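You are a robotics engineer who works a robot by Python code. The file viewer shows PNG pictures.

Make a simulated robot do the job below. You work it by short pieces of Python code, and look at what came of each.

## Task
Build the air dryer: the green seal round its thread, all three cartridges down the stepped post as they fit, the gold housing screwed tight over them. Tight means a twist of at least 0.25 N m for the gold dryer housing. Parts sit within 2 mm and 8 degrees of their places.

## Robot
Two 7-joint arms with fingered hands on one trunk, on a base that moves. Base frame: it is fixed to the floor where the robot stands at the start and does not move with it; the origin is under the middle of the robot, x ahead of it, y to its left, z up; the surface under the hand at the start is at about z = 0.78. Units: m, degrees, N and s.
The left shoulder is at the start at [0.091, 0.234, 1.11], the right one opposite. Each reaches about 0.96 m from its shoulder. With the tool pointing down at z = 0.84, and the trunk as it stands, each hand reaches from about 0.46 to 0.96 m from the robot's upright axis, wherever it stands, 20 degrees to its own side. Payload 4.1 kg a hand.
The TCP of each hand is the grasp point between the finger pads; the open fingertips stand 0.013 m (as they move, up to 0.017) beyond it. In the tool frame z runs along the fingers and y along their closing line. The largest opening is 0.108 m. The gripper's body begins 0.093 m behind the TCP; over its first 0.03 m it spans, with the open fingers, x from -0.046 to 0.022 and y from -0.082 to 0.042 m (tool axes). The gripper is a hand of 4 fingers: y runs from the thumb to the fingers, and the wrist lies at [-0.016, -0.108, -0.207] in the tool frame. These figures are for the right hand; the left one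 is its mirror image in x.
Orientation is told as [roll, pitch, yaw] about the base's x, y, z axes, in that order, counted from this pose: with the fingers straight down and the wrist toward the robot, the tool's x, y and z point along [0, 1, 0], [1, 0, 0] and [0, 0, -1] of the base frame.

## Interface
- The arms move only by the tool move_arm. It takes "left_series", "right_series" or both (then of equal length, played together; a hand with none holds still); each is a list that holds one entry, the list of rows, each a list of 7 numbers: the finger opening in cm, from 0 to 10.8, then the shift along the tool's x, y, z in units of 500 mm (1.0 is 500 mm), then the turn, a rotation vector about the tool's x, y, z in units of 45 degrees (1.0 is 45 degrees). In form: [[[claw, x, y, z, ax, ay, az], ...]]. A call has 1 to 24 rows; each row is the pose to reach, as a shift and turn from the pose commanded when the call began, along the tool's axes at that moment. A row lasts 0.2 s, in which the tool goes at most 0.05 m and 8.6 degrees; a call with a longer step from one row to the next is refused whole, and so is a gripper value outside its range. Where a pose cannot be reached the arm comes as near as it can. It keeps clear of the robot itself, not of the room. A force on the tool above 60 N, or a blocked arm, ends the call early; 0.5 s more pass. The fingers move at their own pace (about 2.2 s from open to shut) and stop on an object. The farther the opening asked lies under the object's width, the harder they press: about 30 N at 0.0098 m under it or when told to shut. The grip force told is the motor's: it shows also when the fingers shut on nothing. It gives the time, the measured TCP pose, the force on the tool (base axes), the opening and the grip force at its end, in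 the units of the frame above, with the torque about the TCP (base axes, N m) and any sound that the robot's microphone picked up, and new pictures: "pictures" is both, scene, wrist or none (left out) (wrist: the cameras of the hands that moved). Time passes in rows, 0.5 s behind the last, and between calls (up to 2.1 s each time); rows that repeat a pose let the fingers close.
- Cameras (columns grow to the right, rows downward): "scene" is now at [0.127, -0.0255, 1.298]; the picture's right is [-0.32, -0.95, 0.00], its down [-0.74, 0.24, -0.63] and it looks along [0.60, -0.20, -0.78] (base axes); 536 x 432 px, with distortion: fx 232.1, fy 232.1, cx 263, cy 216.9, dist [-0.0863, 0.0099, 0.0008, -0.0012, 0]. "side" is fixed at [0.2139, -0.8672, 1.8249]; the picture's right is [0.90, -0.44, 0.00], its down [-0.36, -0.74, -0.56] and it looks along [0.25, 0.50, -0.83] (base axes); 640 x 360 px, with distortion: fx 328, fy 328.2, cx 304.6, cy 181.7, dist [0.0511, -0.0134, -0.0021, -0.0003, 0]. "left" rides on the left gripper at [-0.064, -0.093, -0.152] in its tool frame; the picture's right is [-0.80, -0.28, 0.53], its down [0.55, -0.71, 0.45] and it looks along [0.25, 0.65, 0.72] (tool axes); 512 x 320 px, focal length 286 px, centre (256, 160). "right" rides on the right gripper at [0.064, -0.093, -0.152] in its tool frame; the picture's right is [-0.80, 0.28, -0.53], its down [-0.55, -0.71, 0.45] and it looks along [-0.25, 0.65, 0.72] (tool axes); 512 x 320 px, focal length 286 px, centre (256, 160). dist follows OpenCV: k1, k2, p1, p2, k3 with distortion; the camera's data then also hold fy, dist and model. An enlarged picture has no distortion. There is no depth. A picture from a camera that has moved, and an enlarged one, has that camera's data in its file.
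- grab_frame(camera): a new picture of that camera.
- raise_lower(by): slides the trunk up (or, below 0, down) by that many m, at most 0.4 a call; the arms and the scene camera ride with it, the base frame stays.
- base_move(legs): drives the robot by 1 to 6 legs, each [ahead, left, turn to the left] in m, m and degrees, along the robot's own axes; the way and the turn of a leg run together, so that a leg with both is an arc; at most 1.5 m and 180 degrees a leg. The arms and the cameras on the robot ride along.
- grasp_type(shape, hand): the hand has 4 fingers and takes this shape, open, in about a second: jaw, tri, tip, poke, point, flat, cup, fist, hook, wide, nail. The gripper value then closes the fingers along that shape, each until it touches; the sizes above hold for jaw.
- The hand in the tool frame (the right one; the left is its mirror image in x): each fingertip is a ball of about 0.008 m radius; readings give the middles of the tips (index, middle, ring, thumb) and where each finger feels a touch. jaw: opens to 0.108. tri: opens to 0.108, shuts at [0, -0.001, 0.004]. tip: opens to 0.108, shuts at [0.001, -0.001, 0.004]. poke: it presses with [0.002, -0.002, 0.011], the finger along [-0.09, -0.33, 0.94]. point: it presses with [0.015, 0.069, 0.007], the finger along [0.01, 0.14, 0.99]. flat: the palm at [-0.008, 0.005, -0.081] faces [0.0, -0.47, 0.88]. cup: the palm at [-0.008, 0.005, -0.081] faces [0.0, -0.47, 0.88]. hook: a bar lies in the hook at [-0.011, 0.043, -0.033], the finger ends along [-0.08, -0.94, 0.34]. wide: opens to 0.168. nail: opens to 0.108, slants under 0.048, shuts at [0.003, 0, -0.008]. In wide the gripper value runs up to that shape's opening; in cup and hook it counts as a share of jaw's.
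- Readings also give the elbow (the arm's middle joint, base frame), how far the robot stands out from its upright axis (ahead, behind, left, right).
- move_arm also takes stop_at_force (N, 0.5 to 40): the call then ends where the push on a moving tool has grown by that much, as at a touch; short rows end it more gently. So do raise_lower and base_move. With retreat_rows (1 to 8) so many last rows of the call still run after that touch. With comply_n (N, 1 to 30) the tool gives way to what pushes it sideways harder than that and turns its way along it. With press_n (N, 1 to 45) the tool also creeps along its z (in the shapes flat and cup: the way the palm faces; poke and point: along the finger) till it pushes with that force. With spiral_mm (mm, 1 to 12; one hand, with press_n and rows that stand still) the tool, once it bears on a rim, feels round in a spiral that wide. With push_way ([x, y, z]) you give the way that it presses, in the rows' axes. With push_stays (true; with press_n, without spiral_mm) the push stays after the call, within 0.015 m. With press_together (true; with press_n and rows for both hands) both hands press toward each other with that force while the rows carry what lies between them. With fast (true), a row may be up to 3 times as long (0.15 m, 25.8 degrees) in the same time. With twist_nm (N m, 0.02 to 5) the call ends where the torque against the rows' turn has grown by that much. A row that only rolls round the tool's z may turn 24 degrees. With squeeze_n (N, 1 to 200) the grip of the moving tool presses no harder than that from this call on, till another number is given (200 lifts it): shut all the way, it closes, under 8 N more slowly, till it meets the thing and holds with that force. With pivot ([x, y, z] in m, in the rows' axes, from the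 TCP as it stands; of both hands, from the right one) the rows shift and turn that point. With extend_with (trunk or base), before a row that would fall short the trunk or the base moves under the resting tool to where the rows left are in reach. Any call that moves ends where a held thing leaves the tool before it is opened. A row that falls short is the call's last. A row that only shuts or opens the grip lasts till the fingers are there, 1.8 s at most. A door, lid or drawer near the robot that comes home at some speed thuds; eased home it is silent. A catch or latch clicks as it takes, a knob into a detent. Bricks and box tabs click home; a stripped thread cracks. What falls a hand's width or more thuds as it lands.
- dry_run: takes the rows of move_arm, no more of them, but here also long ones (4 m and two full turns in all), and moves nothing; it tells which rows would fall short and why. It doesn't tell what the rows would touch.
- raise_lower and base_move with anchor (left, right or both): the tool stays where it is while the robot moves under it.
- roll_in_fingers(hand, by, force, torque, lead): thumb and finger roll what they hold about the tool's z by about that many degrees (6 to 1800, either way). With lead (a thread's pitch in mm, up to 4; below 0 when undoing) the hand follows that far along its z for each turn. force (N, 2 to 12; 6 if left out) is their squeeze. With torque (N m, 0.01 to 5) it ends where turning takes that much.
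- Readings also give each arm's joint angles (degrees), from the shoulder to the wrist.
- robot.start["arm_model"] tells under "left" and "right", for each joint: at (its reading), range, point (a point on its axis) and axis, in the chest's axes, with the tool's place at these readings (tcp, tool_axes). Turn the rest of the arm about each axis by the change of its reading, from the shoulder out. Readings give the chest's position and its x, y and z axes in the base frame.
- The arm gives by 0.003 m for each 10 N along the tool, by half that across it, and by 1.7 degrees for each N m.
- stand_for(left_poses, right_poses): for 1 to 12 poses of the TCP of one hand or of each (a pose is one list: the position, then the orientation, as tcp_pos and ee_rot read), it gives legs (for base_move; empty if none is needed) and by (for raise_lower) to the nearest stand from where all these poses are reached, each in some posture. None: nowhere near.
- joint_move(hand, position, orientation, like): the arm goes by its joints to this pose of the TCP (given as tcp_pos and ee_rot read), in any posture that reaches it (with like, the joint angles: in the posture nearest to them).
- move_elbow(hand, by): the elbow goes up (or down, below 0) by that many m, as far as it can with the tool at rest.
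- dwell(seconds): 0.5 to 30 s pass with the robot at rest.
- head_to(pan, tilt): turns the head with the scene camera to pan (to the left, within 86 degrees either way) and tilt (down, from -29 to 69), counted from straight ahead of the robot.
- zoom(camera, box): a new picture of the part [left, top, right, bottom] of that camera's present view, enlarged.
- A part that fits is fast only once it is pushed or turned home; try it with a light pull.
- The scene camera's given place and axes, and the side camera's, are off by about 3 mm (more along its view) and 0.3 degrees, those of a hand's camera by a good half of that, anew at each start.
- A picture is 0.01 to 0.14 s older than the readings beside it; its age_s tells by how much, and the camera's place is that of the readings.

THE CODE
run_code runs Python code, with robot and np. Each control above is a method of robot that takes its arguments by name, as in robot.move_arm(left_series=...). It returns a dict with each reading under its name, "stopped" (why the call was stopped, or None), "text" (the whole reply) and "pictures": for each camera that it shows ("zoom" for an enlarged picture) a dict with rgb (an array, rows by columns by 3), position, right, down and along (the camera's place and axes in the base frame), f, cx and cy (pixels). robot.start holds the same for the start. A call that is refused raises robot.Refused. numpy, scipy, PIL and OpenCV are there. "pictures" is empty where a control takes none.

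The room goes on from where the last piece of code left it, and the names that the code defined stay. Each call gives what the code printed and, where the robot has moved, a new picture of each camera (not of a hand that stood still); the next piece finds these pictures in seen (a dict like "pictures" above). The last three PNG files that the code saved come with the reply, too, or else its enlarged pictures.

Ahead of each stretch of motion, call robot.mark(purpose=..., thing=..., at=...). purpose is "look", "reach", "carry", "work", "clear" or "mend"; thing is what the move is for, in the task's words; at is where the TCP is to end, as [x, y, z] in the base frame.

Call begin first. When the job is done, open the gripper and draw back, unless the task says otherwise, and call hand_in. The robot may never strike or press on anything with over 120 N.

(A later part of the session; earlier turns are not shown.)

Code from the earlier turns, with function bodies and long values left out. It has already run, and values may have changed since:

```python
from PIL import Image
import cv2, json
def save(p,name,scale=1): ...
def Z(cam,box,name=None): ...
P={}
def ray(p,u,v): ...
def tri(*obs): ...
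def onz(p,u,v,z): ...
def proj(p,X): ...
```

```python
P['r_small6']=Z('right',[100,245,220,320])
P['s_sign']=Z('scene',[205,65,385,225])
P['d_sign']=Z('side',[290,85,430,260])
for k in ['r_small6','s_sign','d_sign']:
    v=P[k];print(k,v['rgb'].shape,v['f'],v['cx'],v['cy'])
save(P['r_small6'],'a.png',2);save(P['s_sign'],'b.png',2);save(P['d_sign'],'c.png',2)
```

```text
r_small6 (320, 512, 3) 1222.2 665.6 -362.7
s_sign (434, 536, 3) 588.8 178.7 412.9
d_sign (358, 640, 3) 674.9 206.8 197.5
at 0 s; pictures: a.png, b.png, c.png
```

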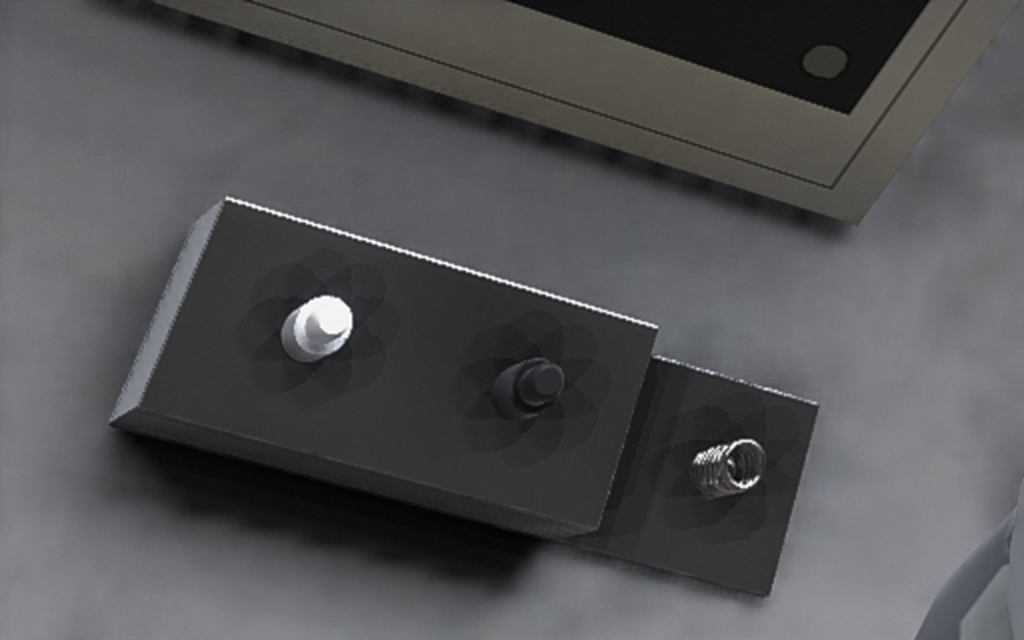

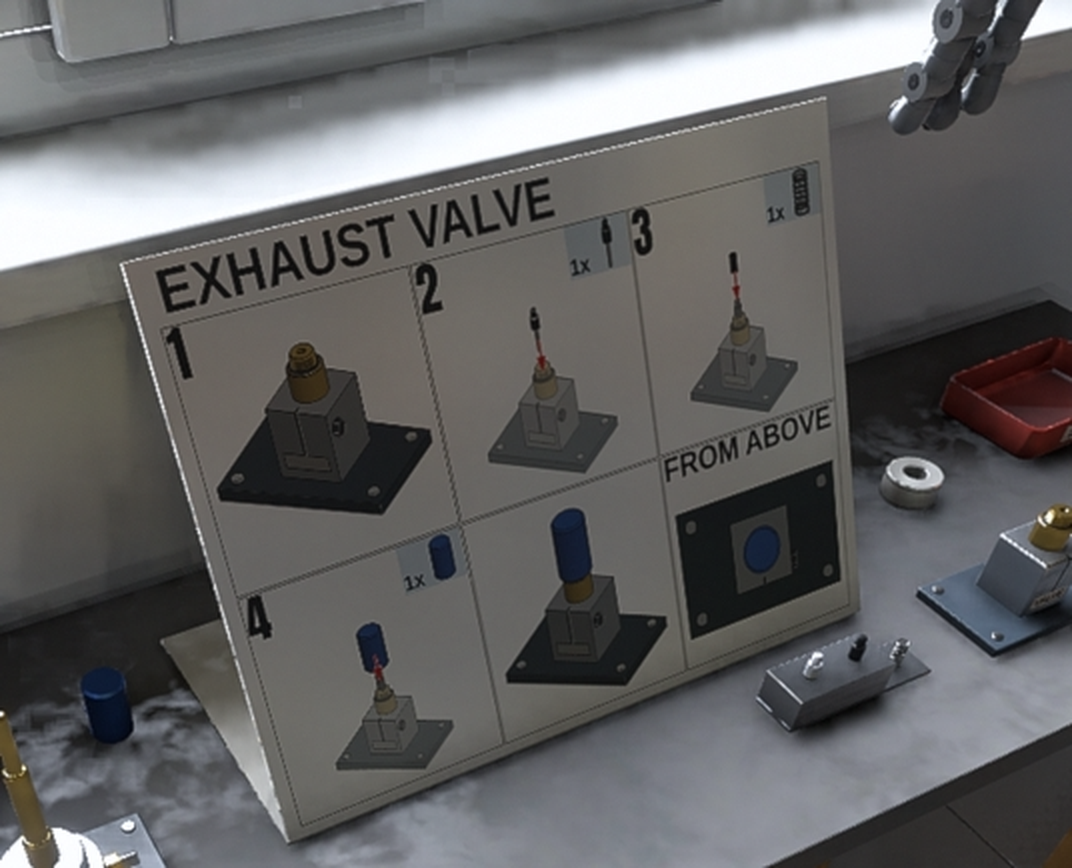

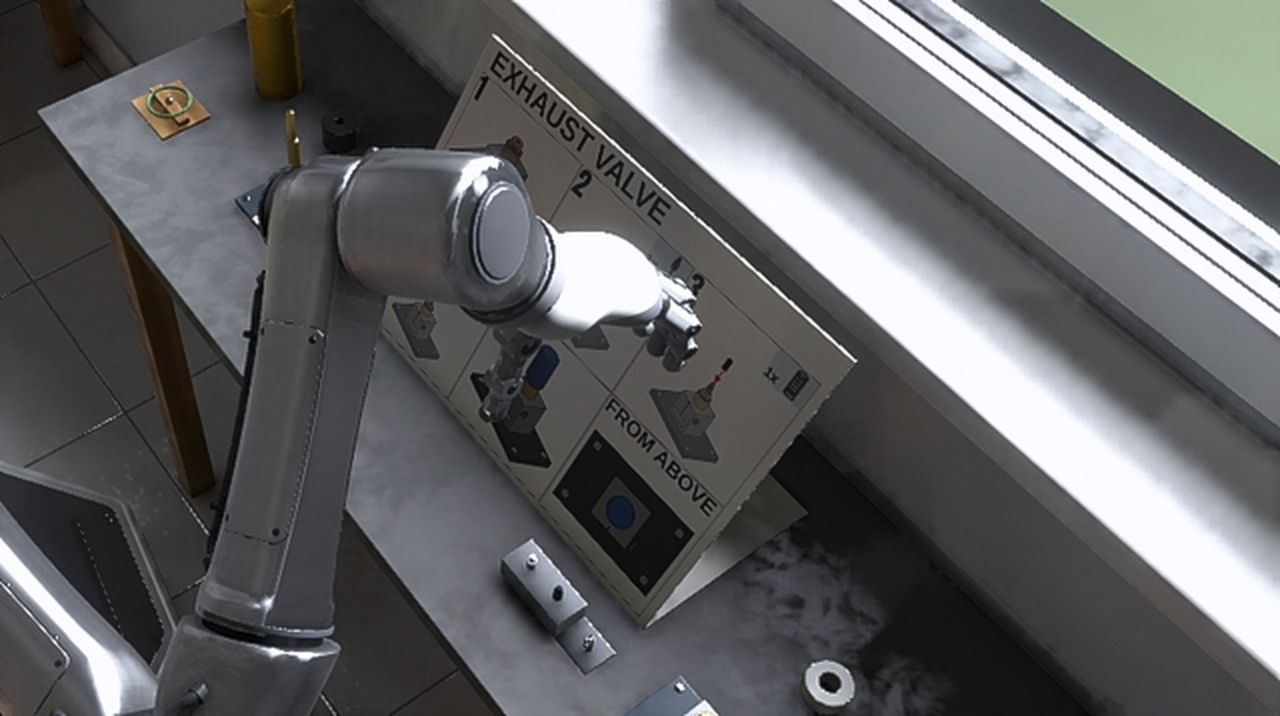

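```python
from scipy.optimize import least_squares
from scipy.spatial.transform import Rotation as Rot
CAM={'s':0,'d':1,'l':2,'r':3}
def h(u,v): return ((u+0.5)/2-0.5,(v+0.5)/2-0.5)
OBS={}
def ob(name,pic,u,v,sc=2,sig=1.0):
    if sc!=1: u,v=(u+0.5)/sc-0.5,(v+0.5)/sc-0.5
    OBS.setdefault(name,[]).append((pic,u,v,sig))
for n,l in {
'tip':[('s_post6',388,137),('l_post6',655,128),('d_ring6',954,414)],
'black':[('s_post6',96,349),('d_ring6',1204,464),('l_gold6',774,145)],
'b_fl':[('s_post6',275,555),('l_post6',106,411)],
'b_nl':[('s_post6',358,781),('d_gold6',329,625),('l_post',372,301,1)],
'b_fr':[('s_post6',696,396),('l_post',427,45,1)],
'c_fl':[('s_post6',233,552),('l_post6',17,402)],
'gold':[('s_gold',113,147,1,2),('d_gold6',392,93),('l_gold6',246,417,2,2)],
'pin':[('s_ring6',484,412),('d_ring6',347,355)],
'rp1':[('s_ring6',279,755),('d_ring6',161,368)],'rp2':[('s_ring6',829,522),('d_ring6',318,554)],
'rp3':[('s_ring6',757,181),('d_ring6',557,440)],'rp4':[('s_ring6',243,385),('d_ring6',397,257)],
'bar1':[('s_ring6',258,572),('d_ring6',254,304)],'bar2':[('s_ring6',752,368),('d_ring6',400,474)],'bar3':[('s_ring6',739,294),('d_ring6',452,448)],
'white':[('s_right6',164,251),('d_right6',935,166)],'orange':[('s_right6',878,274),('d_or6',648,369)],
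'noz':[('s_right6',526,343),('d_right6',525,297)],
'vb1':[('s_right6',219,536),('d_right6',427,184)],'vb2':[('s_right6',363,648),('d_right6',260,305)],'vb3':[('s_right6',605,544),('d_right6',524,624)],
'sp1':[('s_right6',201,733),('d_right6',112,138),('r_small6',768,595)],'sp2':[('d_right6',213,68),('r_small6',818,405)],
'spring':[('s_right6',135,663),('d_right6',125,20),('r_small6',744,463)],'bpin':[('s_right6',36,649),('r_small6',547,378)],
'sTL':[('s_sign',121,264),('d_gold6',989,189)],'sTR':[('s_sign',826,98),('d_sign',857,361)],
'sBR':[('s_sign',859,607),('d_sign',645,627),('r_small6',858,223,2,3)],
'blue':[('s_post6',636,59),('l_all',392,56,1,1.5)],
'tc':[('d_gold6',559,41),('s_left',5,148,1,2)],
}.items():
    for o in l: ob(n,*o)
COR=np.zeros((4,6))
def campose(pic,cor=None):
    cor=COR if cor is None else cor
    p=P[pic];c=cor[CAM[pic[0]]]
    R=np.array([p['right'],p['down'],p['along']],float).T
    u,s,vt=np.linalg.svd(R);R=u@vt
    return np.array(p['position'],float)+R@c[:3]*1e-3, R@Rot.from_rotvec(np.radians(c[3:])).as_matrix()
def cproj(pic,X,cor=None):
    o,R=campose(pic,cor);p=P[pic];d=(np.asarray(X,float)-o)@R
    return np.stack([p['cx']+p['f']*d[...,0]/d[...,2],p['cy']+p['f']*d[...,1]/d[...,2]],-1)
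def cray(pic,u,v,cor=None):
    o,R=campose(pic,cor);p=P[pic];d=R@np.array([(u-p['cx'])/p['f'],(v-p['cy'])/p['f'],1]);return o,d/np.linalg.norm(d)
def conz(pic,u,v,z,sc=1):
    if sc!=1: u,v=(u+0.5)/sc-0.5,(v+0.5)/sc-0.5
    o,d=cray(pic,u,v);return o+d*(z-o[2])/d[2]
def ctri(*obs):
    A=np.zeros((3,3));b=np.zeros(3);R=[]
    for ob_ in obs:
        pic,u,v=ob_[:3]; sc=ob_[3] if len(ob_)>3 else 1
        u,v=(u+0.5)/sc-0.5,(v+0.5)/sc-0.5
        o,d=cray(pic,u,v);M=np.eye(3)-np.outer(d,d);A+=M;b+=M@o;R.append((o,M))
    x=np.linalg.solve(A,b)
    return x.round(4),[round(float(np.linalg.norm(M@(x-o)))*1000,1) for o,M in R]
PRI=np.array([[2,2,3.5,.2,.2,.2]]*2+[[1.1,1.1,2,.11,.11,.11]]*2)
KNOWN={}
def bundle(verbose=True):
    global COR,PT
    names=[n for n in OBS if len(OBS[n])>1 or n in KNOWN]
    x0=np.concatenate([COR.ravel()]+[(KNOWN[n][0] if n in KNOWN else ctri(*[o[:3] for o in OBS[n]])[0])*1000 for n in names])
    def res(x,det=False):
        cor=x[:24].reshape(4,6);r=[(cor/PRI).ravel()];D={}
        cp={}
        for i,n in enumerate(names):
            X=x[24+3*i:27+3*i]/1000
            if n in KNOWN: r.append((X-KNOWN[n][0])/KNOWN[n][1])
            for pic,u,v,s in OBS[n]:
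                if pic not in cp: cp[pic]=campose(pic,cor)
                o,R=cp[pic];p=P[pic];d=(X-o)@R
                e=np.array([p['cx']+p['f']*d[0]/d[2]-u,p['cy']+p['f']*d[1]/d[2]-v]);r.append(e/s);D.setdefault(n,[]).append((pic,e.round(1).tolist()))
        return D if det else np.concatenate(r)
    s=least_squares(res,x0,loss='soft_l1',f_scale=2.5)
    COR=s.x[:24].reshape(4,6);PT={n:s.x[24+3*i:27+3*i]/1000 for i,n in enumerate(names)}
    cov=np.linalg.inv(s.jac.T@s.jac);sd=np.sqrt(np.diag(cov))
    D=res(s.x,True)
    print(COR.round(2))
    for i,n in enumerate(names):
        if verbose is True or (verbose and n in verbose): print(n,PT[n].round(4),sd[24+3*i:27+3*i].round(1),D[n])
bundle()
```

```text
[[-1.43  1.18 -4.36 -0.12 -0.03 -0.08]
 [-0.56  1.17  3.09  0.05  0.1   0.02]
 [ 0.07 -0.47  0.01 -0.06  0.05 -0.04]
 [ 0.33 -0.15  0.27  0.03  0.03 -0.01]]
tip [0.5181 0.0136 0.9285] [1.4 1.1 2.4] [('s_post6', [0.2, -0.1]), ('l_post6', [-0.2, -0.4]), ('d_ring6', [-1.2, 0.4])]
black [0.6033 0.1007 0.8024] [1.8 1.4 3.2] [('s_post6', [-0.4, -0.5]), ('d_ring6', [0.5, 0.2]), ('l_gold6', [0.3, 0.7])]
b_fl [0.5439 0.0703 0.7841] [1.6 1.3 3.3] [('s_post6', [-0.3, 0.1]), ('l_post6', [0.1, -0.1])]
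b_nl [0.4775 0.0596 0.7839] [1.4 1.3 3.1] [('s_post6', [-0.2, -0.3]), ('d_gold6', [0.6, 0.3]), ('l_post', [0.0, 0.5])]
b_fr [ 0.5598 -0.0311  0.7844] [1.7 1.1 3.3] [('s_post6', [-0.1, 0.1]), ('l_post', [0.1, -0.1])]
c_fl [0.5506 0.0799 0.7808] [1.7 1.3 3.3] [('s_post6', [-0.1, 0.0]), ('l_post6', [0.0, -0.0])]
gold [0.5762 0.2087 0.8934] [1.9 1.9 3.3] [('s_gold', [0.5, -0.1]), ('d_gold6', [-0.0, 0.0]), ('l_gold6', [-0.5, 0.2])]
pin [0.4546 0.2236 0.7907] [1.7 2.  3.7] [('s_ring6', [-0.1, -0.1]), ('d_ring6', [-0.1, 0.3])]
rp1 [0.4204 0.254  0.7756] [1.7 2.3 4. ] [('s_ring6', [0.2, 0.2]), ('d_ring6', [0.2, -0.4])]
rp2 [0.4312 0.1841 0.7768] [1.6 1.8 3.6] [('s_ring6', [-0.0, -0.0]), ('d_ring6', [-0.0, 0.1])]
rp3 [0.4901 0.1945 0.7762] [1.8 1.8 3.6] [('s_ring6', [0.2, 0.3]), ('d_ring6', [0.2, -0.5])]
rp4 [0.4788 0.263  0.7764] [1.9 2.3 3.9] [('s_ring6', [0.1, 0.1]), ('d_ring6', [0.0, -0.1])]
bar1 [0.4435 0.2543 0.7843] [1.8 2.3 3.9] [('s_ring6', [0.0, 0.0]), ('d_ring6', [0.0, -0.0])]
bar2 [0.4539 0.1913 0.7844] [1.7 1.8 3.6] [('s_ring6', [0.1, 0.2]), ('d_ring6', [0.1, -0.3])]
bar3 [0.4664 0.1933 0.7846] [1.7 1.8 3.6] [('s_ring6', [-0.1, -0.2]), ('d_ring6', [-0.1, 0.3])]
white [ 0.6983 -0.6409  0.7952] [1.9 1.9 3.1] [('s_right6', [-0.0, -0.0]), ('d_right6', [-0.0, 0.0])]
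orange [ 0.5936 -0.7905  0.8236] [1.8 2.2 3. ] [('s_right6', [0.1, 0.2]), ('d_or6', [0.1, -0.1])]
noz [ 0.5718 -0.6382  0.8506] [1.6 1.8 2.7] [('s_right6', [-0.4, -0.5]), ('d_right6', [-0.3, 0.4])]
vb1 [ 0.5908 -0.5884  0.7846] [1.6 1.7 2.9] [('s_right6', [-0.0, -0.0]), ('d_right6', [-0.0, 0.0])]
vb2 [ 0.539  -0.5966  0.785 ] [1.5 1.7 2.9] [('s_right6', [0.2, 0.3]), ('d_right6', [0.2, -0.3])]
vb3 [ 0.5539 -0.6876  0.7847] [1.6 2.  3. ] [('s_right6', [0.4, 0.5]), ('d_right6', [0.4, -0.4])]
sp1 [ 0.5305 -0.5429  0.7781] [1.4 1.6 2.8] [('s_right6', [0.0, -0.3]), ('d_right6', [-0.1, 0.3]), ('r_small6', [-0.2, -0.1])]
sp2 [ 0.562 -0.538  0.778] [1.5 1.6 3. ] [('d_right6', [-0.3, 0.1]), ('r_small6', [0.1, -0.2])]
spring [ 0.5434 -0.5236  0.7967] [1.4 1.5 2.8] [('s_right6', [-0.1, 0.2]), ('d_right6', [0.4, -0.4]), ('r_small6', [0.0, 0.4])]
bpin [ 0.5366 -0.4805  0.8196] [1.4 1.4 2.6] [('s_right6', [-0.1, -0.1]), ('r_small6', [0.0, 0.1])]
sTL [ 0.6717 -0.0894  1.0415] [1.8 1.3 2.3] [('s_sign', [-0.1, -0.1]), ('d_gold6', [-0.0, 0.1])]
sTR [ 0.7422 -0.5056  1.0413] [2.3 1.8 2.6] [('s_sign', [-0.4, -0.4]), ('d_sign', [-0.2, 0.7])]
sBR [ 0.5933 -0.5295  0.7829] [1.9 1.8 3.4] [('s_sign', [0.3, 0.2]), ('d_sign', [-0.8, 0.4]), ('r_small6', [0.7, -2.4])]
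blue [ 0.6439 -0.0378  0.8171] [2.8 1.2 3.8] [('s_post6', [0.0, -0.0]), ('l_all', [-0.1, 0.1])]
tc [0.7034 0.3477 0.7733] [3.  3.8 4.9] [('d_gold6', [0.0, -0.2]), ('s_left', [0.6, 0.7])]
at 0 s; pictures: none, as the robot has not moved
```

```python
R0=np.array([[0,1,0],[1,0,0],[0,0,-1]],float).T
def Rof(rpy): return Rot.from_euler('xyz',rpy,degrees=True).as_matrix()@R0
def rpyof(R): return Rot.from_matrix(R@R0.T).as_euler('xyz',degrees=True)
ST=robot.start
def tips(st,hand):
    return np.array(st[hand+'_tcp_pos'])+np.array(st[hand+'_fingertips'])@Rof(st[hand+'_ee_rot']).T
def circ(c,r,n=72,R=np.eye(3)):
    t=np.linspace(0,2*np.pi,n);return np.asarray(c,float)+r*(np.stack([np.cos(t),np.sin(t),0*t],-1)@R.T)
def overlay(pic,name,curves=(),balls=(),pts=(),sc=2,gain=1.0,crop=None):
    im=cv2.resize(np.asarray(P[pic]['rgb']).astype(np.uint8),None,fx=sc,fy=sc,interpolation=cv2.INTER_CUBIC)
    if gain!=1: im=(255*(im/255.)**(1/gain)).astype(np.uint8)
    im=np.ascontiguousarray(im)
    f=lambda uv:((uv+0.5)*sc-0.5)
    for c in curves:
        uv=f(cproj(pic,c))
        for q in uv: cv2.circle(im,tuple(np.round(q*16).astype(int)),14,(255,0,0),-1,cv2.LINE_AA,4)
    for c,r in balls:
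        o,R=campose(pic);d=c-o;dn=d/np.linalg.norm(d);a=np.cross(dn,[0.3,0.2,1]);a/=np.linalg.norm(a);b=np.cross(dn,a)
        uv=f(cproj(pic,circ(c,r,40,np.array([a,b,dn]).T)))
        for q in uv: cv2.circle(im,tuple(np.round(q*16).astype(int)),14,(0,255,0),-1,cv2.LINE_AA,4)
    for X in pts:
        q=f(cproj(pic,X));cv2.drawMarker(im,tuple(np.round(q).astype(int)),(0,255,255),cv2.MARKER_CROSS,12,1)
    if crop: im=im[crop[1]:crop[3],crop[0]:crop[2]]
    Image.fromarray(im).save(name)
P['s_lh']=Z('scene',[45,85,130,160]);P['s_rh']=Z('scene',[350,45,430,115])
overlay('s_lh','a.png',balls=[(t,0.008) for t in tips(ST,'left')])
overlay('s_rh','b.png',balls=[(t,0.008) for t in tips(ST,'right')])
px,py=PT['tip'][:2]
for nm,o in {'step2':[('s_post6',430,269,2),('l_post6',643,212,2),('d_ring6',969,560,2)],'step1':[('s_post6',483,423,2),('l_post6',637,307,2)],'necktop':[('s_post6',501,470,2),('l_post6',643,344,2)],'shoulder':[('s_post6',512,502,2),('l_post6',648,365,2)]}.items(): print(nm,ctri(*o))
```

```text
step2 (array([0.5188, 0.014 , 0.8904]), [0.3, 0.2, 0.2])
step1 (array([0.5188, 0.014 , 0.8413]), [0.2, 0.2])
necktop (array([0.5175, 0.0139, 0.826 ]), [0.2, 0.2])
shoulder (array([0.5168, 0.0137, 0.8153]), [0.1, 0.1])
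at 0 s; pictures: a.png, b.png
```

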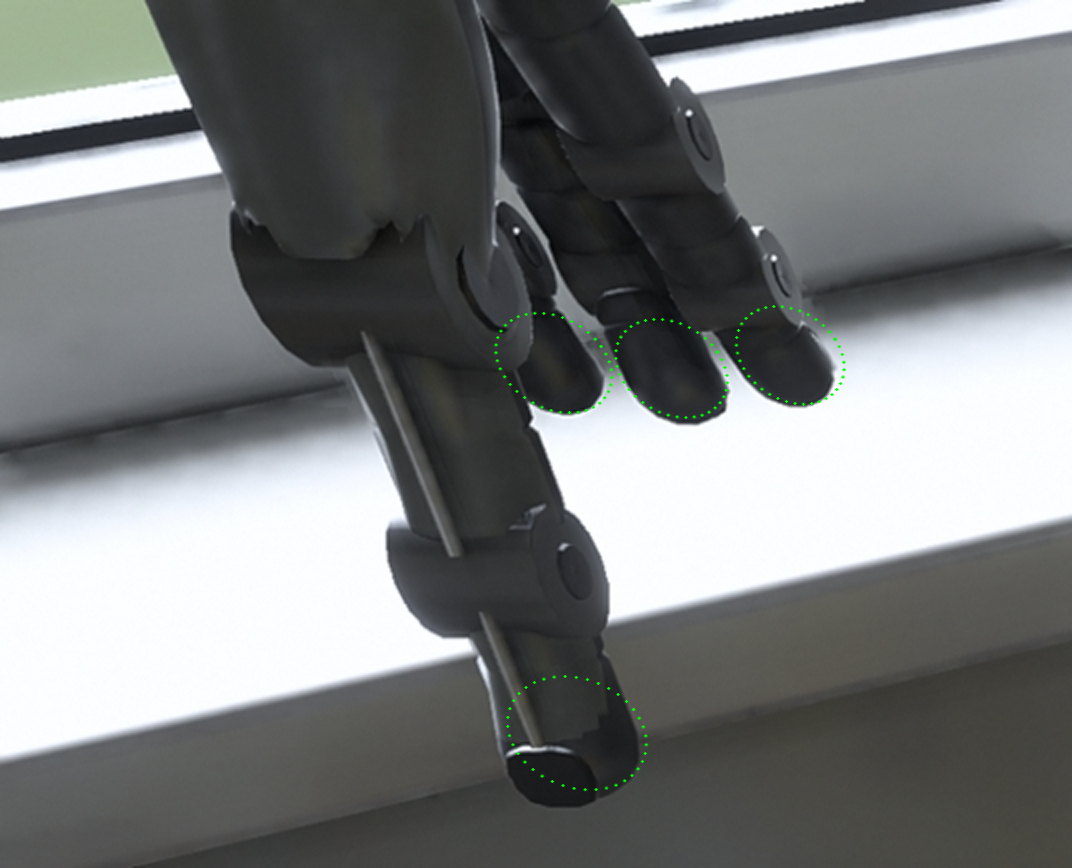

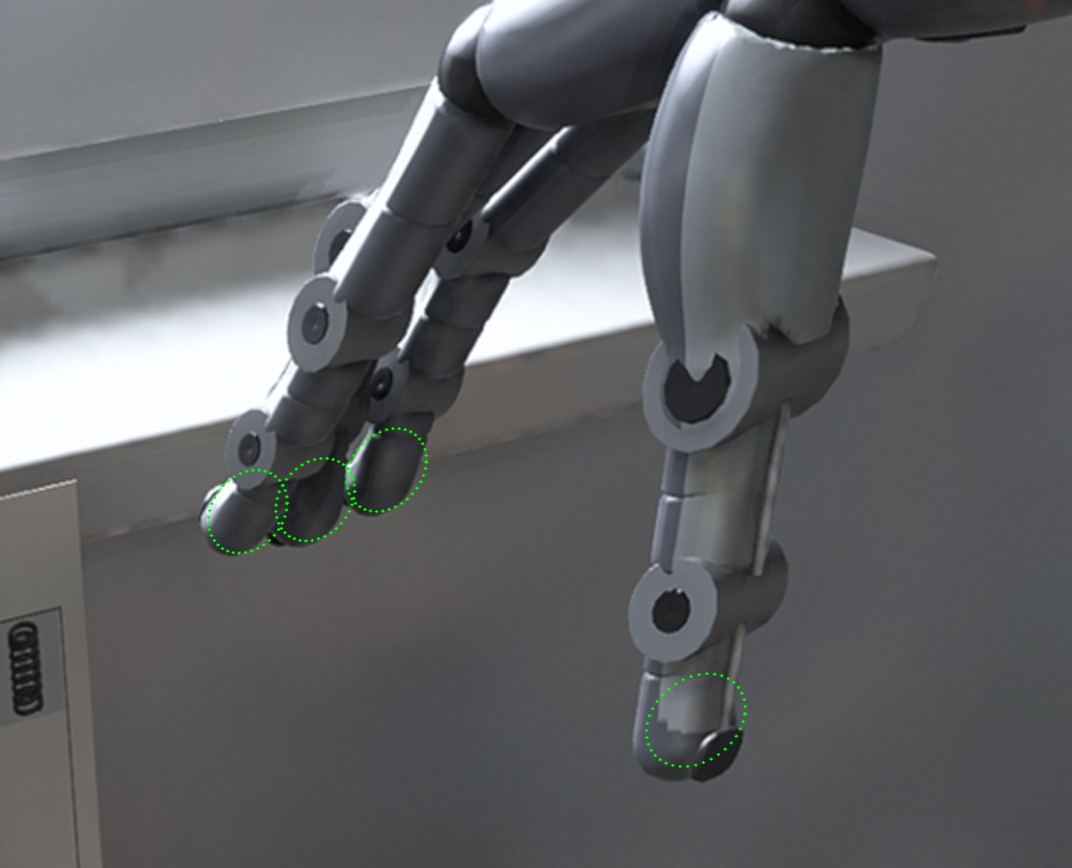

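```python
def fitcirc(obs,c0,r0,fixz=None,fixxy=None):
    # obs: list of (pic,[(u,v)...],sc)
    def res(x):
        z=x[2] if fixz is None else fixz; xy=x[:2] if fixxy is None else np.array(fixxy)
        r=[]
        for pic,l,sc in obs:
            for u,v in l:
                q=conz(pic,u,v,z,sc);r.append((np.linalg.norm(q[:2]-xy)-x[3])*1000)
        return np.array(r+list((x[:3]-c0)*1))
    s=least_squares(res,np.r_[c0,r0]);x=s.x.copy()
    if fixz is not None: x[2]=fixz
    if fixxy is not None: x[:2]=fixxy
    return x.round(4),s.fun[:-3].round(1)
print('neck top',fitcirc([('l_post6',[(431,305),(470,210),(560,172),(760,215),(830,290),(856,390),(820,480),(700,528),(560,500),(465,410)],2),('s_post6',[(407,490),(430,530),(490,543),(560,515),(591,460),(570,418),(525,400)],2)],np.array([px,py,.826]),.022))
print('shoulder',fitcirc([('l_post6',[(365,305),(400,205),(480,148),(570,131),(780,188),(880,280),(930,410),(880,540),(700,601),(520,550),(410,440)],2),('s_post6',[(384,530),(410,583),(480,606),(560,590),(620,545),(640,490),(610,430)],2)],np.array([px,py,.815]),.03))
# ring silhouettes from colour
def greenmask(pic):
    a=np.asarray(P[pic]['rgb']).astype(int);return ((a[...,1]-a[...,0]>18)&(a[...,1]-a[...,2]>8)).astype(np.uint8)
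def fitring(pics,c0,free_tilt=False,R0_=0.0235):
    data=[]
    for pic in pics:
        m=greenmask(pic);v,u=np.nonzero(m);k=np.random.RandomState(0).permutation(len(u))[:600]
        o,R=campose(pic);p=P[pic];d=np.stack([(u[k]-p['cx'])/p['f'],(v[k]-p['cy'])/p['f'],np.ones(len(k))],-1)@R.T
        data.append((o,d/np.linalg.norm(d,axis=1)[:,None]))
    def res(x):
        Rr=Rot.from_rotvec([x[4],x[5],0]).as_matrix() if free_tilt else np.eye(3)
        C=circ(x[:3],x[3],721,Rr);r=[]
        for o,d in data:
            w=C-o;t=d@w.T;dist2=(w*w).sum(1)[None]-t*t;r.append(np.sqrt(np.maximum(dist2.min(1),1e-12))*1000)
        return np.concatenate(r+[x[4:]*1e-3])
    s=least_squares(res,np.r_[c0,R0_,0,0],x_scale=[1e-3]*4+[0.03]*2,diff_step=None)
    return s.x.round(4),np.percentile(s.fun,[50,90,99]).round(2)
print('ring',fitring(['s_ring6','d_ring6'],[0.4546,0.2236,0.787]))
print('white top',fitcirc([('d_right6',[(848,160),(870,108),(925,91),(990,120),(1019,185),(995,237),(940,251),(875,220)],2),('s_right6',[(92,248),(110,223),(150,214),(205,228),(232,263),(215,287),(170,294),(115,277)],2)],PT['white'],.02))
print('white bore',fitcirc([('d_right6',[(900,163),(932,135),(970,170),(938,200)],2)],PT['white'],.008,fixz=PT['white'][2]))
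print('orange top',fitcirc([('d_or6',[(515,345),(550,268),(625,239),(720,275),(778,390),(745,478),(665,508),(560,450)],2),('s_right6',[(799,262),(815,240),(860,236),(925,256),(955,295),(935,317),(890,320),(825,297)],2)],PT['orange'],.02))
print('orange bore',fitcirc([('d_or6',[(604,362),(643,322),(689,375),(652,415)],2)],PT['orange'],.008,fixz=PT['orange'][2]))
print('black top',fitcirc([('l_gold6',[(687,140),(715,80),(775,59),(845,90),(872,155),(845,218),(785,238),(715,205)],2),('s_post6',[(10,370),(45,310),(120,288),(175,310),(183,345),(150,395),(70,420),(25,400)],2)],PT['black'],.02))
print('black bore',fitcirc([('l_gold6',[(753,143),(772,124),(795,146),(776,166)],2)],PT['black'],.008,fixz=PT['black'][2]))
g=PT['gold']
cur=[circ([g[0],g[1],z],r) for z,r in [(g[2],.0235),(g[2]-.002,.026),(0.775,.026)]]
overlay('d_gold6','a.png',cur);overlay('l_gold6','b.png',cur)
cur=[circ([px,py,z],r) for z,r in [(.927,.004),(.8895,.006),(.8405,.008),(.826,.008),(.826,.022),(.815,.022),(.815,.030),(.781,.030)]]
overlay('s_post6','c.png',cur)
```

```text
neck top (array([0.5178, 0.0145, 0.8264, 0.0204]), array([ 0.2,  0.8,  0.4,  0.8,  0.3, -0. ,  0.4,  0.5,  1. ,  0.1, -1.2,
       -0.4, -0.5, -0.5, -0.2, -0.7, -1. ]))
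shoulder (array([0.5187, 0.0141, 0.813 , 0.0279]), array([ 0.1,  0.4,  0.3, -0.1, -0.4, -0.4,  0. ,  0.3,  0.2,  0.3, -0.5,
       -0.4,  0.3, -0.2, -0.4,  0.2,  0.3, -0.1]))
ring (array([0.4551, 0.2239, 0.7874, 0.0227, 0.    , 0.    ]), array([0.82, 1.45, 1.7 ]))
white top (array([ 0.6983, -0.6412,  0.794 ,  0.0204]), array([ 0. , -0.2, -0.4, -0.4, -0.5,  0.1,  0.2,  0.3,  0.5, -0.6,  0.5,
        1.1, -0.6, -0.8,  0. ,  0.9]))
white bore (array([ 0.6981, -0.6412,  0.7952,  0.0082]), array([ 0., -0.,  0., -0.]))
orange top (array([ 0.5937, -0.7906,  0.8225,  0.0201]), array([ 0.1, -0.3, -0.3, -0.2, -0.3, -0.3, -0. , -0.7, -0.1,  0.1,  0.2,
        0.9, -0.1,  0. ,  0.5,  0.7]))
orange bore (array([ 0.5934, -0.7903,  0.8236,  0.0067]), array([-0.2,  0.2, -0.2,  0.2]))
black top (array([0.6033, 0.1004, 0.8009, 0.02  ]), array([-0.2,  0.3,  0.2, -0.2, -0.2,  0.4, -0. , -0.9,  0.1,  0.6, -0.1,
       -0.2, -0.4,  0.3,  0.6, -0.2]))
black bore (array([0.6036, 0.1006, 0.8024, 0.0046]), array([-0.1,  0.1, -0.1,  0.1]))
at 0 s; pictures: a.png, b.png, c.png
```

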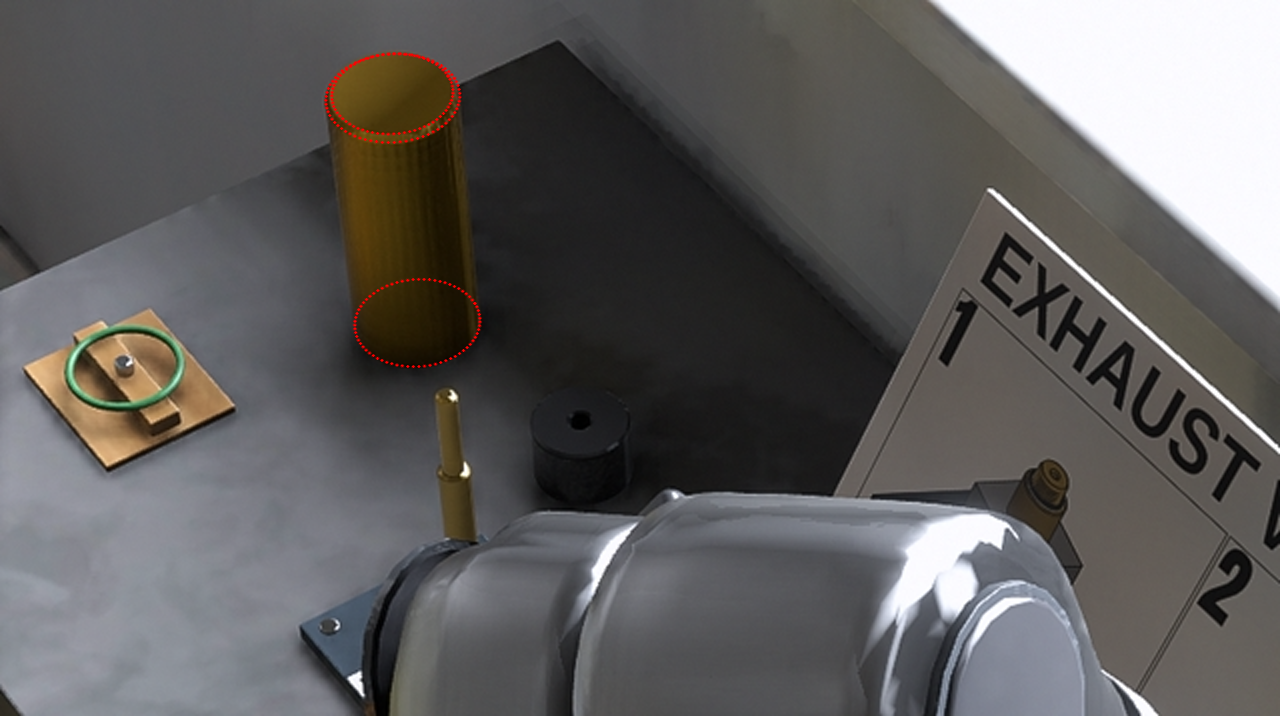

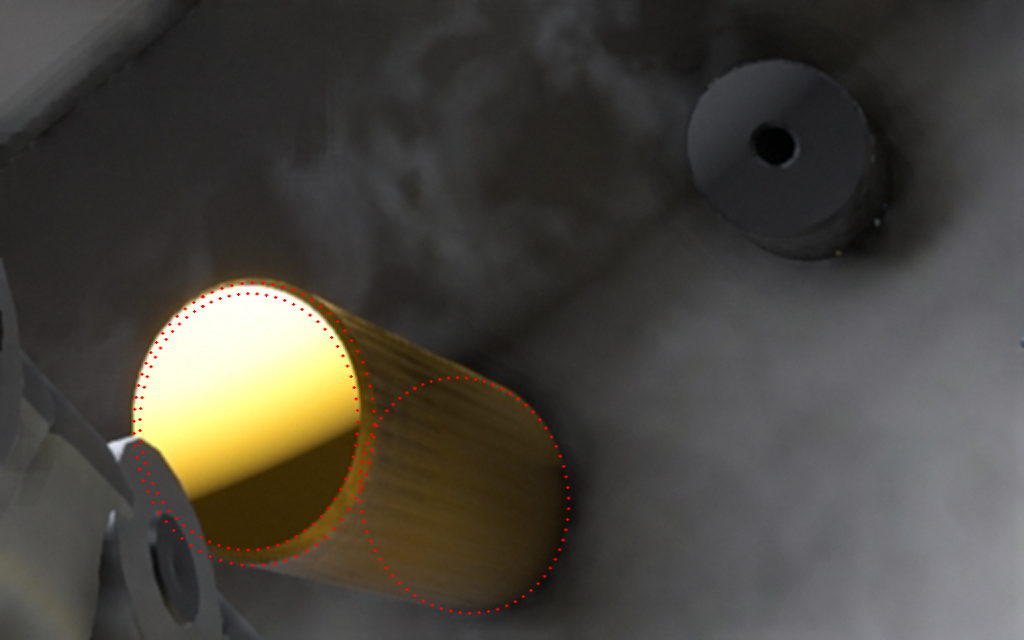

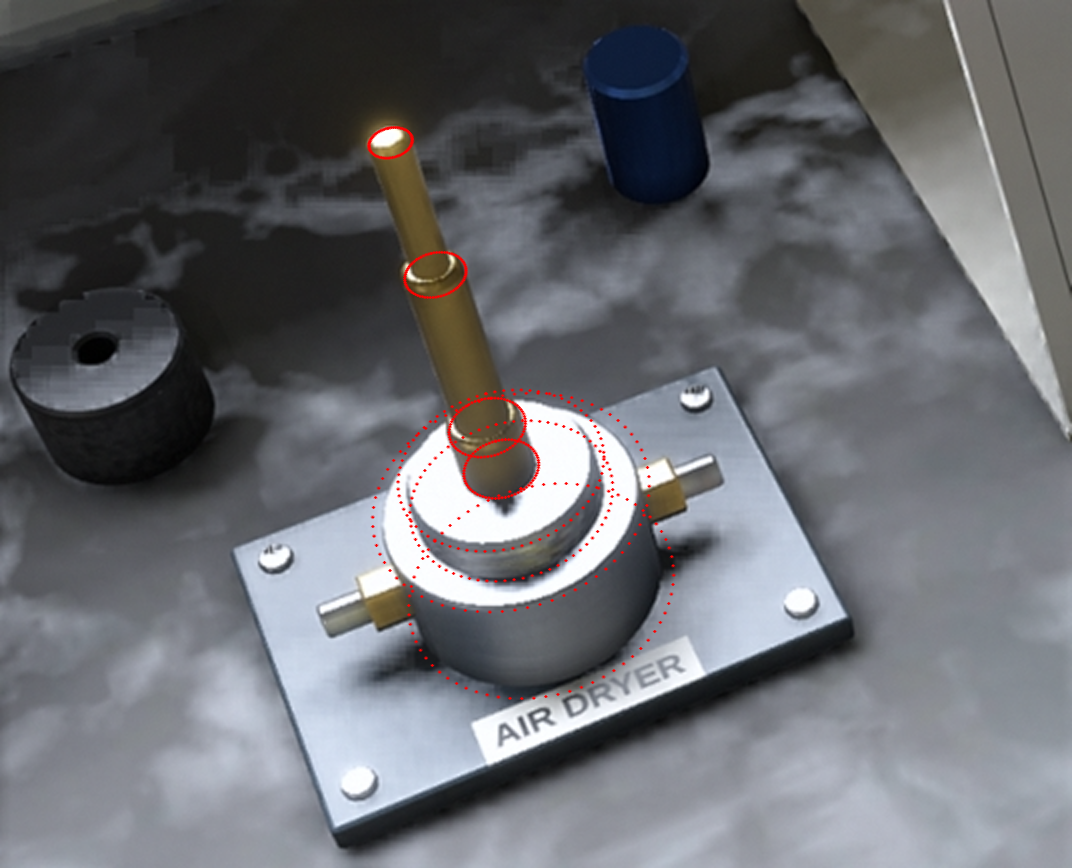

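```python
AM=robot.start['arm_model']
def fk(hand,q,chest=None,full=False):
    m=AM[hand];R=np.eye(3);t=np.zeros(3);pts=[];axs=[]
    for i in range(7):
        a=np.array(m['axis'][i]);a=a/np.linalg.norm(a);p=np.array(m['point'][i])
        pts.append(R@p+t);axs.append(R@a)
        Ri=Rot.from_rotvec(a*np.radians(q[i]-m['at'][i])).as_matrix()
        t=R@(p-Ri@p)+t;R=R@Ri
    X=R@np.array(m['tcp'])+t;RT=R@np.array(m['tool_axes']).T
    c,A=chest if chest is not None else (np.array(ST['chest position']),np.array(ST['chest axes']).T)
    if full: return c+A@X,A@RT,c+np.array(pts)@A.T,np.array(axs)@A.T
    return c+A@X,A@RT
print(fk('left',ST['left_joint angles'])[0],fk('right',ST['right_joint angles'])[0])
def ik(hand,X,R,q0,chest=None,w=0.002,marg=3):
    rg=np.array(AM[hand]['range']);lo,hi=rg[:,0]+marg,rg[:,1]-marg
    q0=np.clip(np.array(q0,float),lo+1e-3,hi-1e-3)
    def res(q):
        x,r=fk(hand,q,chest);return np.r_[(x-X)*1000,np.degrees(Rot.from_matrix(r@R.T).as_rotvec())*3,(q-q0)*w*10]
    s=least_squares(res,q0,bounds=(lo,hi),max_nfev=60)
    return s.x.round(1),round(float(np.linalg.norm(s.fun[:3])),1),round(float(np.linalg.norm(s.fun[3:6])/3),1)
def RR(yaw=0,roll=0,pitch=0): return Rof([roll,pitch,yaw])
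qL=ST['left_joint angles'];qR=ST['right_joint angles']
POST=np.array([0.5185,0.014])
for nm,X,R in [('seal',[.455,.224,.79],RR(9,-25)),('seal above',[.455,.224,.95],RR(9,-25)),('post hi',[*POST,.95],RR(0,-25)),('post hi',[*POST,.95],RR(-20,-25)),('post lo',[*POST,.82],RR(0,-25)),('post lo',[*POST,.82],RR(-20,-25)),('black',[.603,.1,.795],RR(0)),('post black',[*POST,.96],RR(0)),('post black',[*POST,.96],RR(-20)),('gold',[.576,.209,.87],RR(0)),('gold hi',[*POST,1.04],RR(0)),('gold hi',[*POST,1.04],RR(-20))]:
    print(nm,rpyof(R).round(),ik('left',np.array(X),R,qL))
for yaw in range(-120,91,30): print('screw L',yaw,ik('left',np.r_[POST,.915],RR(yaw),qL))
for nm,X,R in [('white',[.698,-.641,.79],RR(-10)),('white',[.698,-.641,.79],RR(-10,20)),('white',[.698,-.641,.79],RR(-30)),('orange',[.594,-.79,.815],RR(-30)),('orange',[.594,-.79,.815],RR(-50)),('post',[*POST,.95],RR(20)),('post',[*POST,.84],RR(20)),('post',[*POST,.95],RR(20,20)),('post',[*POST,.84],RR(20,20)),('post',[*POST,.98],RR(20))]:
    print(nm,rpyof(R).round(),ik('right',np.array(X),R,qR))
# sill front edge
o1,d1=cray('s_sign',*h(0,272));o2,d2=cray('s_sign',*h(1072,28));n1=np.cross(d1,d2)
o3,d3=cray('d_sign',*h(485,0));o4,d4=cray('d_sign',*h(1245,716));n2=np.cross(d3,d4)
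for y in [0.3,0.2,0,-0.64]:
    print('sill',np.linalg.solve(np.array([n1,n2,[0,1,0]]),[n1@o1,n2@o3,y]).round(3))
print('sign BL',conz('s_sign',291,842,.775,2))
```

```text
[0.54180627 0.13469641 1.11140202] [ 0.53104353 -0.44686387  1.099892  ]
seal [-25.   0.   9.] (array([  85.4,   81.8, -136.7,  141. ,  -16.6,  -46.2,  151.7]), 0.1, 0.0)
seal above [-25.   0.   9.] (array([  28.8,   42.3,    3.7,  141. ,   71.3, -112. ,   71. ]), 37.7, 15.4)
post hi [-25.   0.   0.] (array([ 53.2,  36.9, -45.3, 141. ,  40. , -99.8,  97.1]), 0.0, 0.0)
post hi [-25.   0. -20.] (array([ 52.2,  42.1, -40.6, 137. ,  54.2, -84. ,  76.5]), 0.0, 0.0)
post lo [-25.   0.   0.] (array([ 40.6,  38.1, -58.6, 135. ,  20.9, -84.9,  94.7]), 0.0, 0.0)
post lo [-25.   0. -20.] (array([ 39.2,  40.8, -51.3, 132. ,  37.4, -72.1,  71. ]), 0.0, 0.0)
black [0. 0. 0.] (array([ 53.6,  43.5, -65.8, 121.9,  29.4, -89.6,  83. ]), 0.0, 0.0)
post black [0. 0. 0.] (array([  75.5,   36.7,  -60.7,  135.7,   53.8, -112. ,  101.4]), 0.0, 0.0)
post black [  0.   0. -20.] (array([  69.6,   39.4,  -54.9,  136.7,   52.3, -101.3,   78.7]), 0.0, 0.0)
gold [0. 0. 0.] (array([ 47.9,  59.8, -50.5, 134.2,  40.5, -90. ,  75.3]), 0.0, 0.0)
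gold hi [0. 0. 0.] (array([  85.6,   39.6,  -55.1,  133.6,   67.2, -112. ,  101.8]), 0.0, 0.0)
gold hi [  0.   0. -20.] (array([  77.6,   39.9,  -46.7,  134.4,   64.5, -105.3,   78.5]), 0.0, 0.0)
screw L -120 (array([  56.4,   26.6,  -28.7,  110.4,   96.7, -102.1,  -35. ]), 0.0, 0.0)
screw L -90 (array([ 56. ,  36.8, -37.1, 122.4,  83.9, -84.4,  -5.7]), 0.0, 0.0)
screw L -60 (array([ 59.1,  42.9, -48.4, 131.9,  63.6, -78.8,  31.6]), 0.0, 0.0)
screw L -30 (array([ 63.3,  40.8, -57.2, 136.2,  47.5, -92.1,  67.4]), 0.0, 0.0)
screw L 0 (array([  69. ,   34.5,  -63.4,  135.3,   45.1, -112. ,   99.3]), 0.0, 0.0)
screw L 30 (array([  89.4,   34.5,  -79.6,  130.7,   66.8, -112. ,  140.8]), 0.0, 0.0)
screw L 60 (array([  98.9,   29.8,  -84.5,  120.7,   88.7, -112. ,  168.8]), 0.0, 0.0)
screw L 90 (array([ 137.2,   12.3, -124.5,  104.9,  133.9,  -71.7,  169. ]), 0.0, 0.0)
white [  0.   0. -10.] (array([ 32.6,  61. , -17.4,  70.9,  56.2, -60.8,  12.3]), 0.0, 0.0)
white [ 20.  -0. -10.] (array([ 35.5,  58. ,  -6. ,  56.7,  74. , -64.3,  -1. ]), 0.0, 0.0)
white [  0.   0. -30.] (array([ 32.5,  59.8, -20.7,  74.2,  41.4, -65.8,  39.5]), 0.0, 0.0)
orange [  0.   0. -30.] (array([ 21.3,  70.8,  -8.6,  67.8,  57.2, -59.7,  20.9]), 0.0, 0.0)
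orange [  0.   0. -50.] (array([ 22.7,  69.8, -12.9,  70.2,  44. , -66.3,  47.3]), 0.0, 0.0)
post [ 0.  0. 20.] (array([  62.2,   26.8,  -48.4,  133.2,   43.8, -112. ,   71.4]), 0.0, 0.0)
post [ 0.  0. 20.] (array([  47.7,   24.1,  -55.5,  129.7,   25.6, -104.6,   63.8]), 0.0, 0.0)
post [20.  0. 20.] (array([ 51.4,  28.8, -37.4, 134.8,  47.6, -99. ,  71.6]), 0.0, 0.0)
post [20.  0. 20.] (array([ 37.2,  25.9, -43.4, 131.1,  32.8, -90.4,  62.5]), 0.0, 0.0)
post [ 0.  0. 20.] (array([  67. ,   28.7,  -47.1,  133.2,   49.7, -112. ,   74. ]), 0.0, 0.0)
sill [0.644 0.3   1.033]
sill [0.657 0.2   1.035]
sill [0.682 0.    1.038]
sill [ 0.763 -0.64   1.049]
sign BL [ 0.52723396 -0.11660526  0.775     ]
at 0 s; pictures: none, as the robot has not moved
```

```python
def chest_up(dz,dx=0): return (np.array(ST['chest position'])+[dx,0,dz],np.array(ST['chest axes']).T)
def margin(hand,q):
    rg=np.array(AM[hand]['range']);return np.minimum(q-rg[:,0],rg[:,1]-q).min().round()
for dz in [0.12,0.18,0.24]:
    ch=chest_up(dz);print('--- trunk',dz)
    for nm,X,R in [('seal',[.455,.224,.79],RR(9,-25)),('seal above',[.455,.224,.86],RR(9,-25)),('mid',[.48,.12,.95],RR(0,-25)),('post hi',[*POST,.95],RR(-10,-25)),('post lo',[*POST,.82],RR(-10,-25)),('black',[.603,.1,.795],RR(0)),('gold',[.576,.209,.87],RR(0)),('gold hi',[*POST,1.04],RR(0)),('screw',[*POST,.915],RR(30)),('screw',[*POST,.915],RR(-120))]:
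        q,e,a=ik('left',np.array(X),R,qL,ch);print('L',nm,rpyof(R).round(),q,e,a,margin('left',q))
    for nm,X,R in [('white',[.698,-.641,.79],RR(-15)),('white',[.698,-.641,.79],RR(-15,15)),('orange',[.594,-.79,.815],RR(-40)),('post',[*POST,.98],RR(20)),('post',[*POST,.84],RR(20))]:
        q,e,a=ik('right',np.array(X),R,qR,ch);print('R',nm,rpyof(R).round(),q,e,a,margin('right',q))
P['l_full']=robot.start['pictures']['left']
t=np.linspace(0.3,-0.1,60)
E=np.stack([0.682-0.126*t,t,1.038-0.013*t],-1)
overlay('l_full','a.png',[E,E-[0,0,0.03]])
```

```text
--- trunk 0.12
L seal [-25.   0.   9.] [ -4.5  49.2 -36.3 132.1   9.2 -56.9  75.8] 0.0 0.0 12.0
L seal above [-25.   0.   9.] [  5.4  63.9 -43.8 141.   11.4 -59.9  91.3] 0.0 0.0 3.0
L mid [-25.   0.   0.] [  12.9  -10.8   -7.9  141.     4.5 -112.    22.5] 6.9 0.9 3.0
L post hi [-25.   0. -10.] [ 40.3  39.7 -53.9 134.6  29.5 -78.9  83.4] 0.0 0.0 9.0
L post lo [-25.   0. -10.] [ 28.9  36.6 -60.4 122.   16.  -63.9  78.7] 0.0 0.0 22.0
L black [0. 0. 0.] [ 45.3  39.4 -72.8 110.7  17.  -78.2  84.1] 0.0 0.0 33.0
L gold [0. 0. 0.] [ 38.8  55.9 -60.  126.4  24.3 -79.2  76.3] 0.0 0.0 18.0
L gold hi [0. 0. 0.] [  69.8   34.8  -63.1  135.4   46.1 -112.    99.6] 0.0 0.0 3.0
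L screw [ 0.  0. 30.] [  74.1   29.4  -86.5  125.8   47.3 -112.   138.7] 0.0 0.0 3.0
L screw [   0.    0. -120.] [ 49.2  29.1 -40.5 108.   89.4 -90.8 -45.3] 0.0 0.0 24.0
R white [  0.   0. -15.] [ 30.5  52.9 -22.   60.1  49.2 -48.7  15.6] 0.0 0.0 58.0
R white [ 15.   0. -15.] [ 32.6  51.5 -12.7  50.2  67.8 -50.   -0.1] 0.0 0.0 48.0
R orange [  0.   0. -40.] [ 21.   61.7 -15.1  58.9  45.  -50.3  33.6] 0.0 0.0 57.0
R post [ 0.  0. 20.] [  50.2   24.4  -54.3  130.7   28.6 -106.4   65.1] 0.0 0.0 9.0
R post [ 0.  0. 20.] [ 34.   21.9 -60.2 119.8  10.6 -90.9  56.9] 0.0 0.0 24.0
--- trunk 0.18
L seal [-25.   0.   9.] [ -6.7  44.7 -37.7 123.    5.4 -49.2  73.4] 0.0 0.0 21.0
L seal above [-25.   0.   9.] [ -4.1  49.8 -35.9 133.5  10.1 -58.2  76.1] 0.0 0.0 10.0
L mid [-25.   0.   0.] [ 20.   49.2 -48.7 140.6  17.8 -73.6  83.6] 0.0 0.0 3.0
L post hi [-25.   0. -10.] [ 34.7  38.6 -57.6 129.6  22.6 -72.3  81.1] 0.0 0.0 14.0
L post lo [-25.   0. -10.] [ 24.5  34.1 -61.6 114.2  11.6 -56.4  76.5] 0.0 0.0 30.0
L black [0. 0. 0.] [ 41.8  36.7 -75.4 102.9  11.9 -71.7  85.2] 0.0 0.0 41.0
L gold [0. 0. 0.] [ 35.1  53.2 -63.6 120.2  17.6 -73.3  77.1] 0.0 0.0 24.0
L gold hi [0. 0. 0.] [  63.7   33.9  -69.   133.5   36.3 -108.5   98.5] 0.0 0.0 6.0
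L screw [ 0.  0. 30.] [  64.    26.5  -86.8  120.3   35.7 -112.   133.5] 0.0 0.0 3.0
L screw [   0.    0. -120.] [ 46.6  29.2 -45.9 104.5  86.3 -85.4 -50.6] 0.0 0.0 30.0
R white [  0.   0. -15.] [ 32.3  48.2 -24.7  49.3  50.6 -41.1  10.7] 0.0 0.0 47.0
R white [ 15.   0. -15.] [ 38.7  46.5 -14.7  32.2  74.3 -44.3 -14.6] 0.1 0.0 30.0
R orange [  0.   0. -40.] [ 23.5  56.9 -18.7  49.   44.7 -42.7  30.8] 0.0 0.0 47.0
R post [ 0.  0. 20.] [  42.9   23.4  -57.5  127.    20.  -100.5   61.3] 0.0 0.0 14.0
R post [ 0.  0. 20.] [ 28.2  20.4 -61.1 112.9   5.  -82.7  54.4] 0.0 0.0 31.0
--- trunk 0.24
L seal [-25.   0.   9.] [ -8.5  38.8 -37.1 113.1   3.4 -41.8  69. ] 0.0 0.0 31.0
L seal above [-25.   0.   9.] [ -6.4  45.5 -37.6 124.6   5.9 -50.4  73.9] 0.0 0.0 19.0
L mid [-25.   0.   0.] [ 15.1  47.1 -51.7 133.5  11.3 -65.6  81.8] 0.0 0.0 10.0
L post hi [-25.   0. -10.] [ 29.7  36.9 -60.1 123.2  16.9 -65.1  79. ] 0.0 0.0 21.0
L post lo [-25.   0. -10.] [ 20.5  30.6 -61.5 105.    8.2 -48.7  73.8] 0.0 0.0 39.0
L black [0. 0. 0.] [ 38.8  33.3 -77.5  93.6   7.4 -64.7  86.6] 0.0 0.0 50.0
L gold [0. 0. 0.] [ 31.9  50.  -66.6 112.5  11.8 -67.1  78.2] 0.0 0.0 32.0
L gold hi [0. 0. 0.] [  58.4   33.1  -74.6  130.    27.5 -103.7   97.7] 0.0 0.0 11.0
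L screw [ 0.  0. 30.] [  51.8   22.9  -83.6  112.5   22.  -110.8  124.3] 0.0 0.0 4.0
L screw [   0.    0. -120.] [ 44.3  28.3 -50.7  99.4  83.7 -80.3 -56.1] 0.0 0.0 35.0
R white [  0.   0. -15.] [ 39.9  42.2 -32.7  27.8  64.5 -30.5  -3.6] 0.1 0.0 26.0
R white [ 15.   0. -15.] [ 41.7  43.8 -28.1  20.9  90.1 -33.3 -23.5] 11.2 3.6 19.0
R orange [  0.   0. -40.] [ 30.6  51.5 -27.3  30.9  52.6 -32.   22.9] 0.1 0.0 29.0
R post [ 0.  0. 20.] [ 36.1  22.3 -59.7 121.9  12.7 -93.4  57.9] 0.0 0.0 22.0
R post [ 0.  0. 20.] [ 23.4  18.4 -61.3 104.7   0.4 -74.   52.6] 0.0 0.0 39.0
at 0 s; pictures: a.png
```

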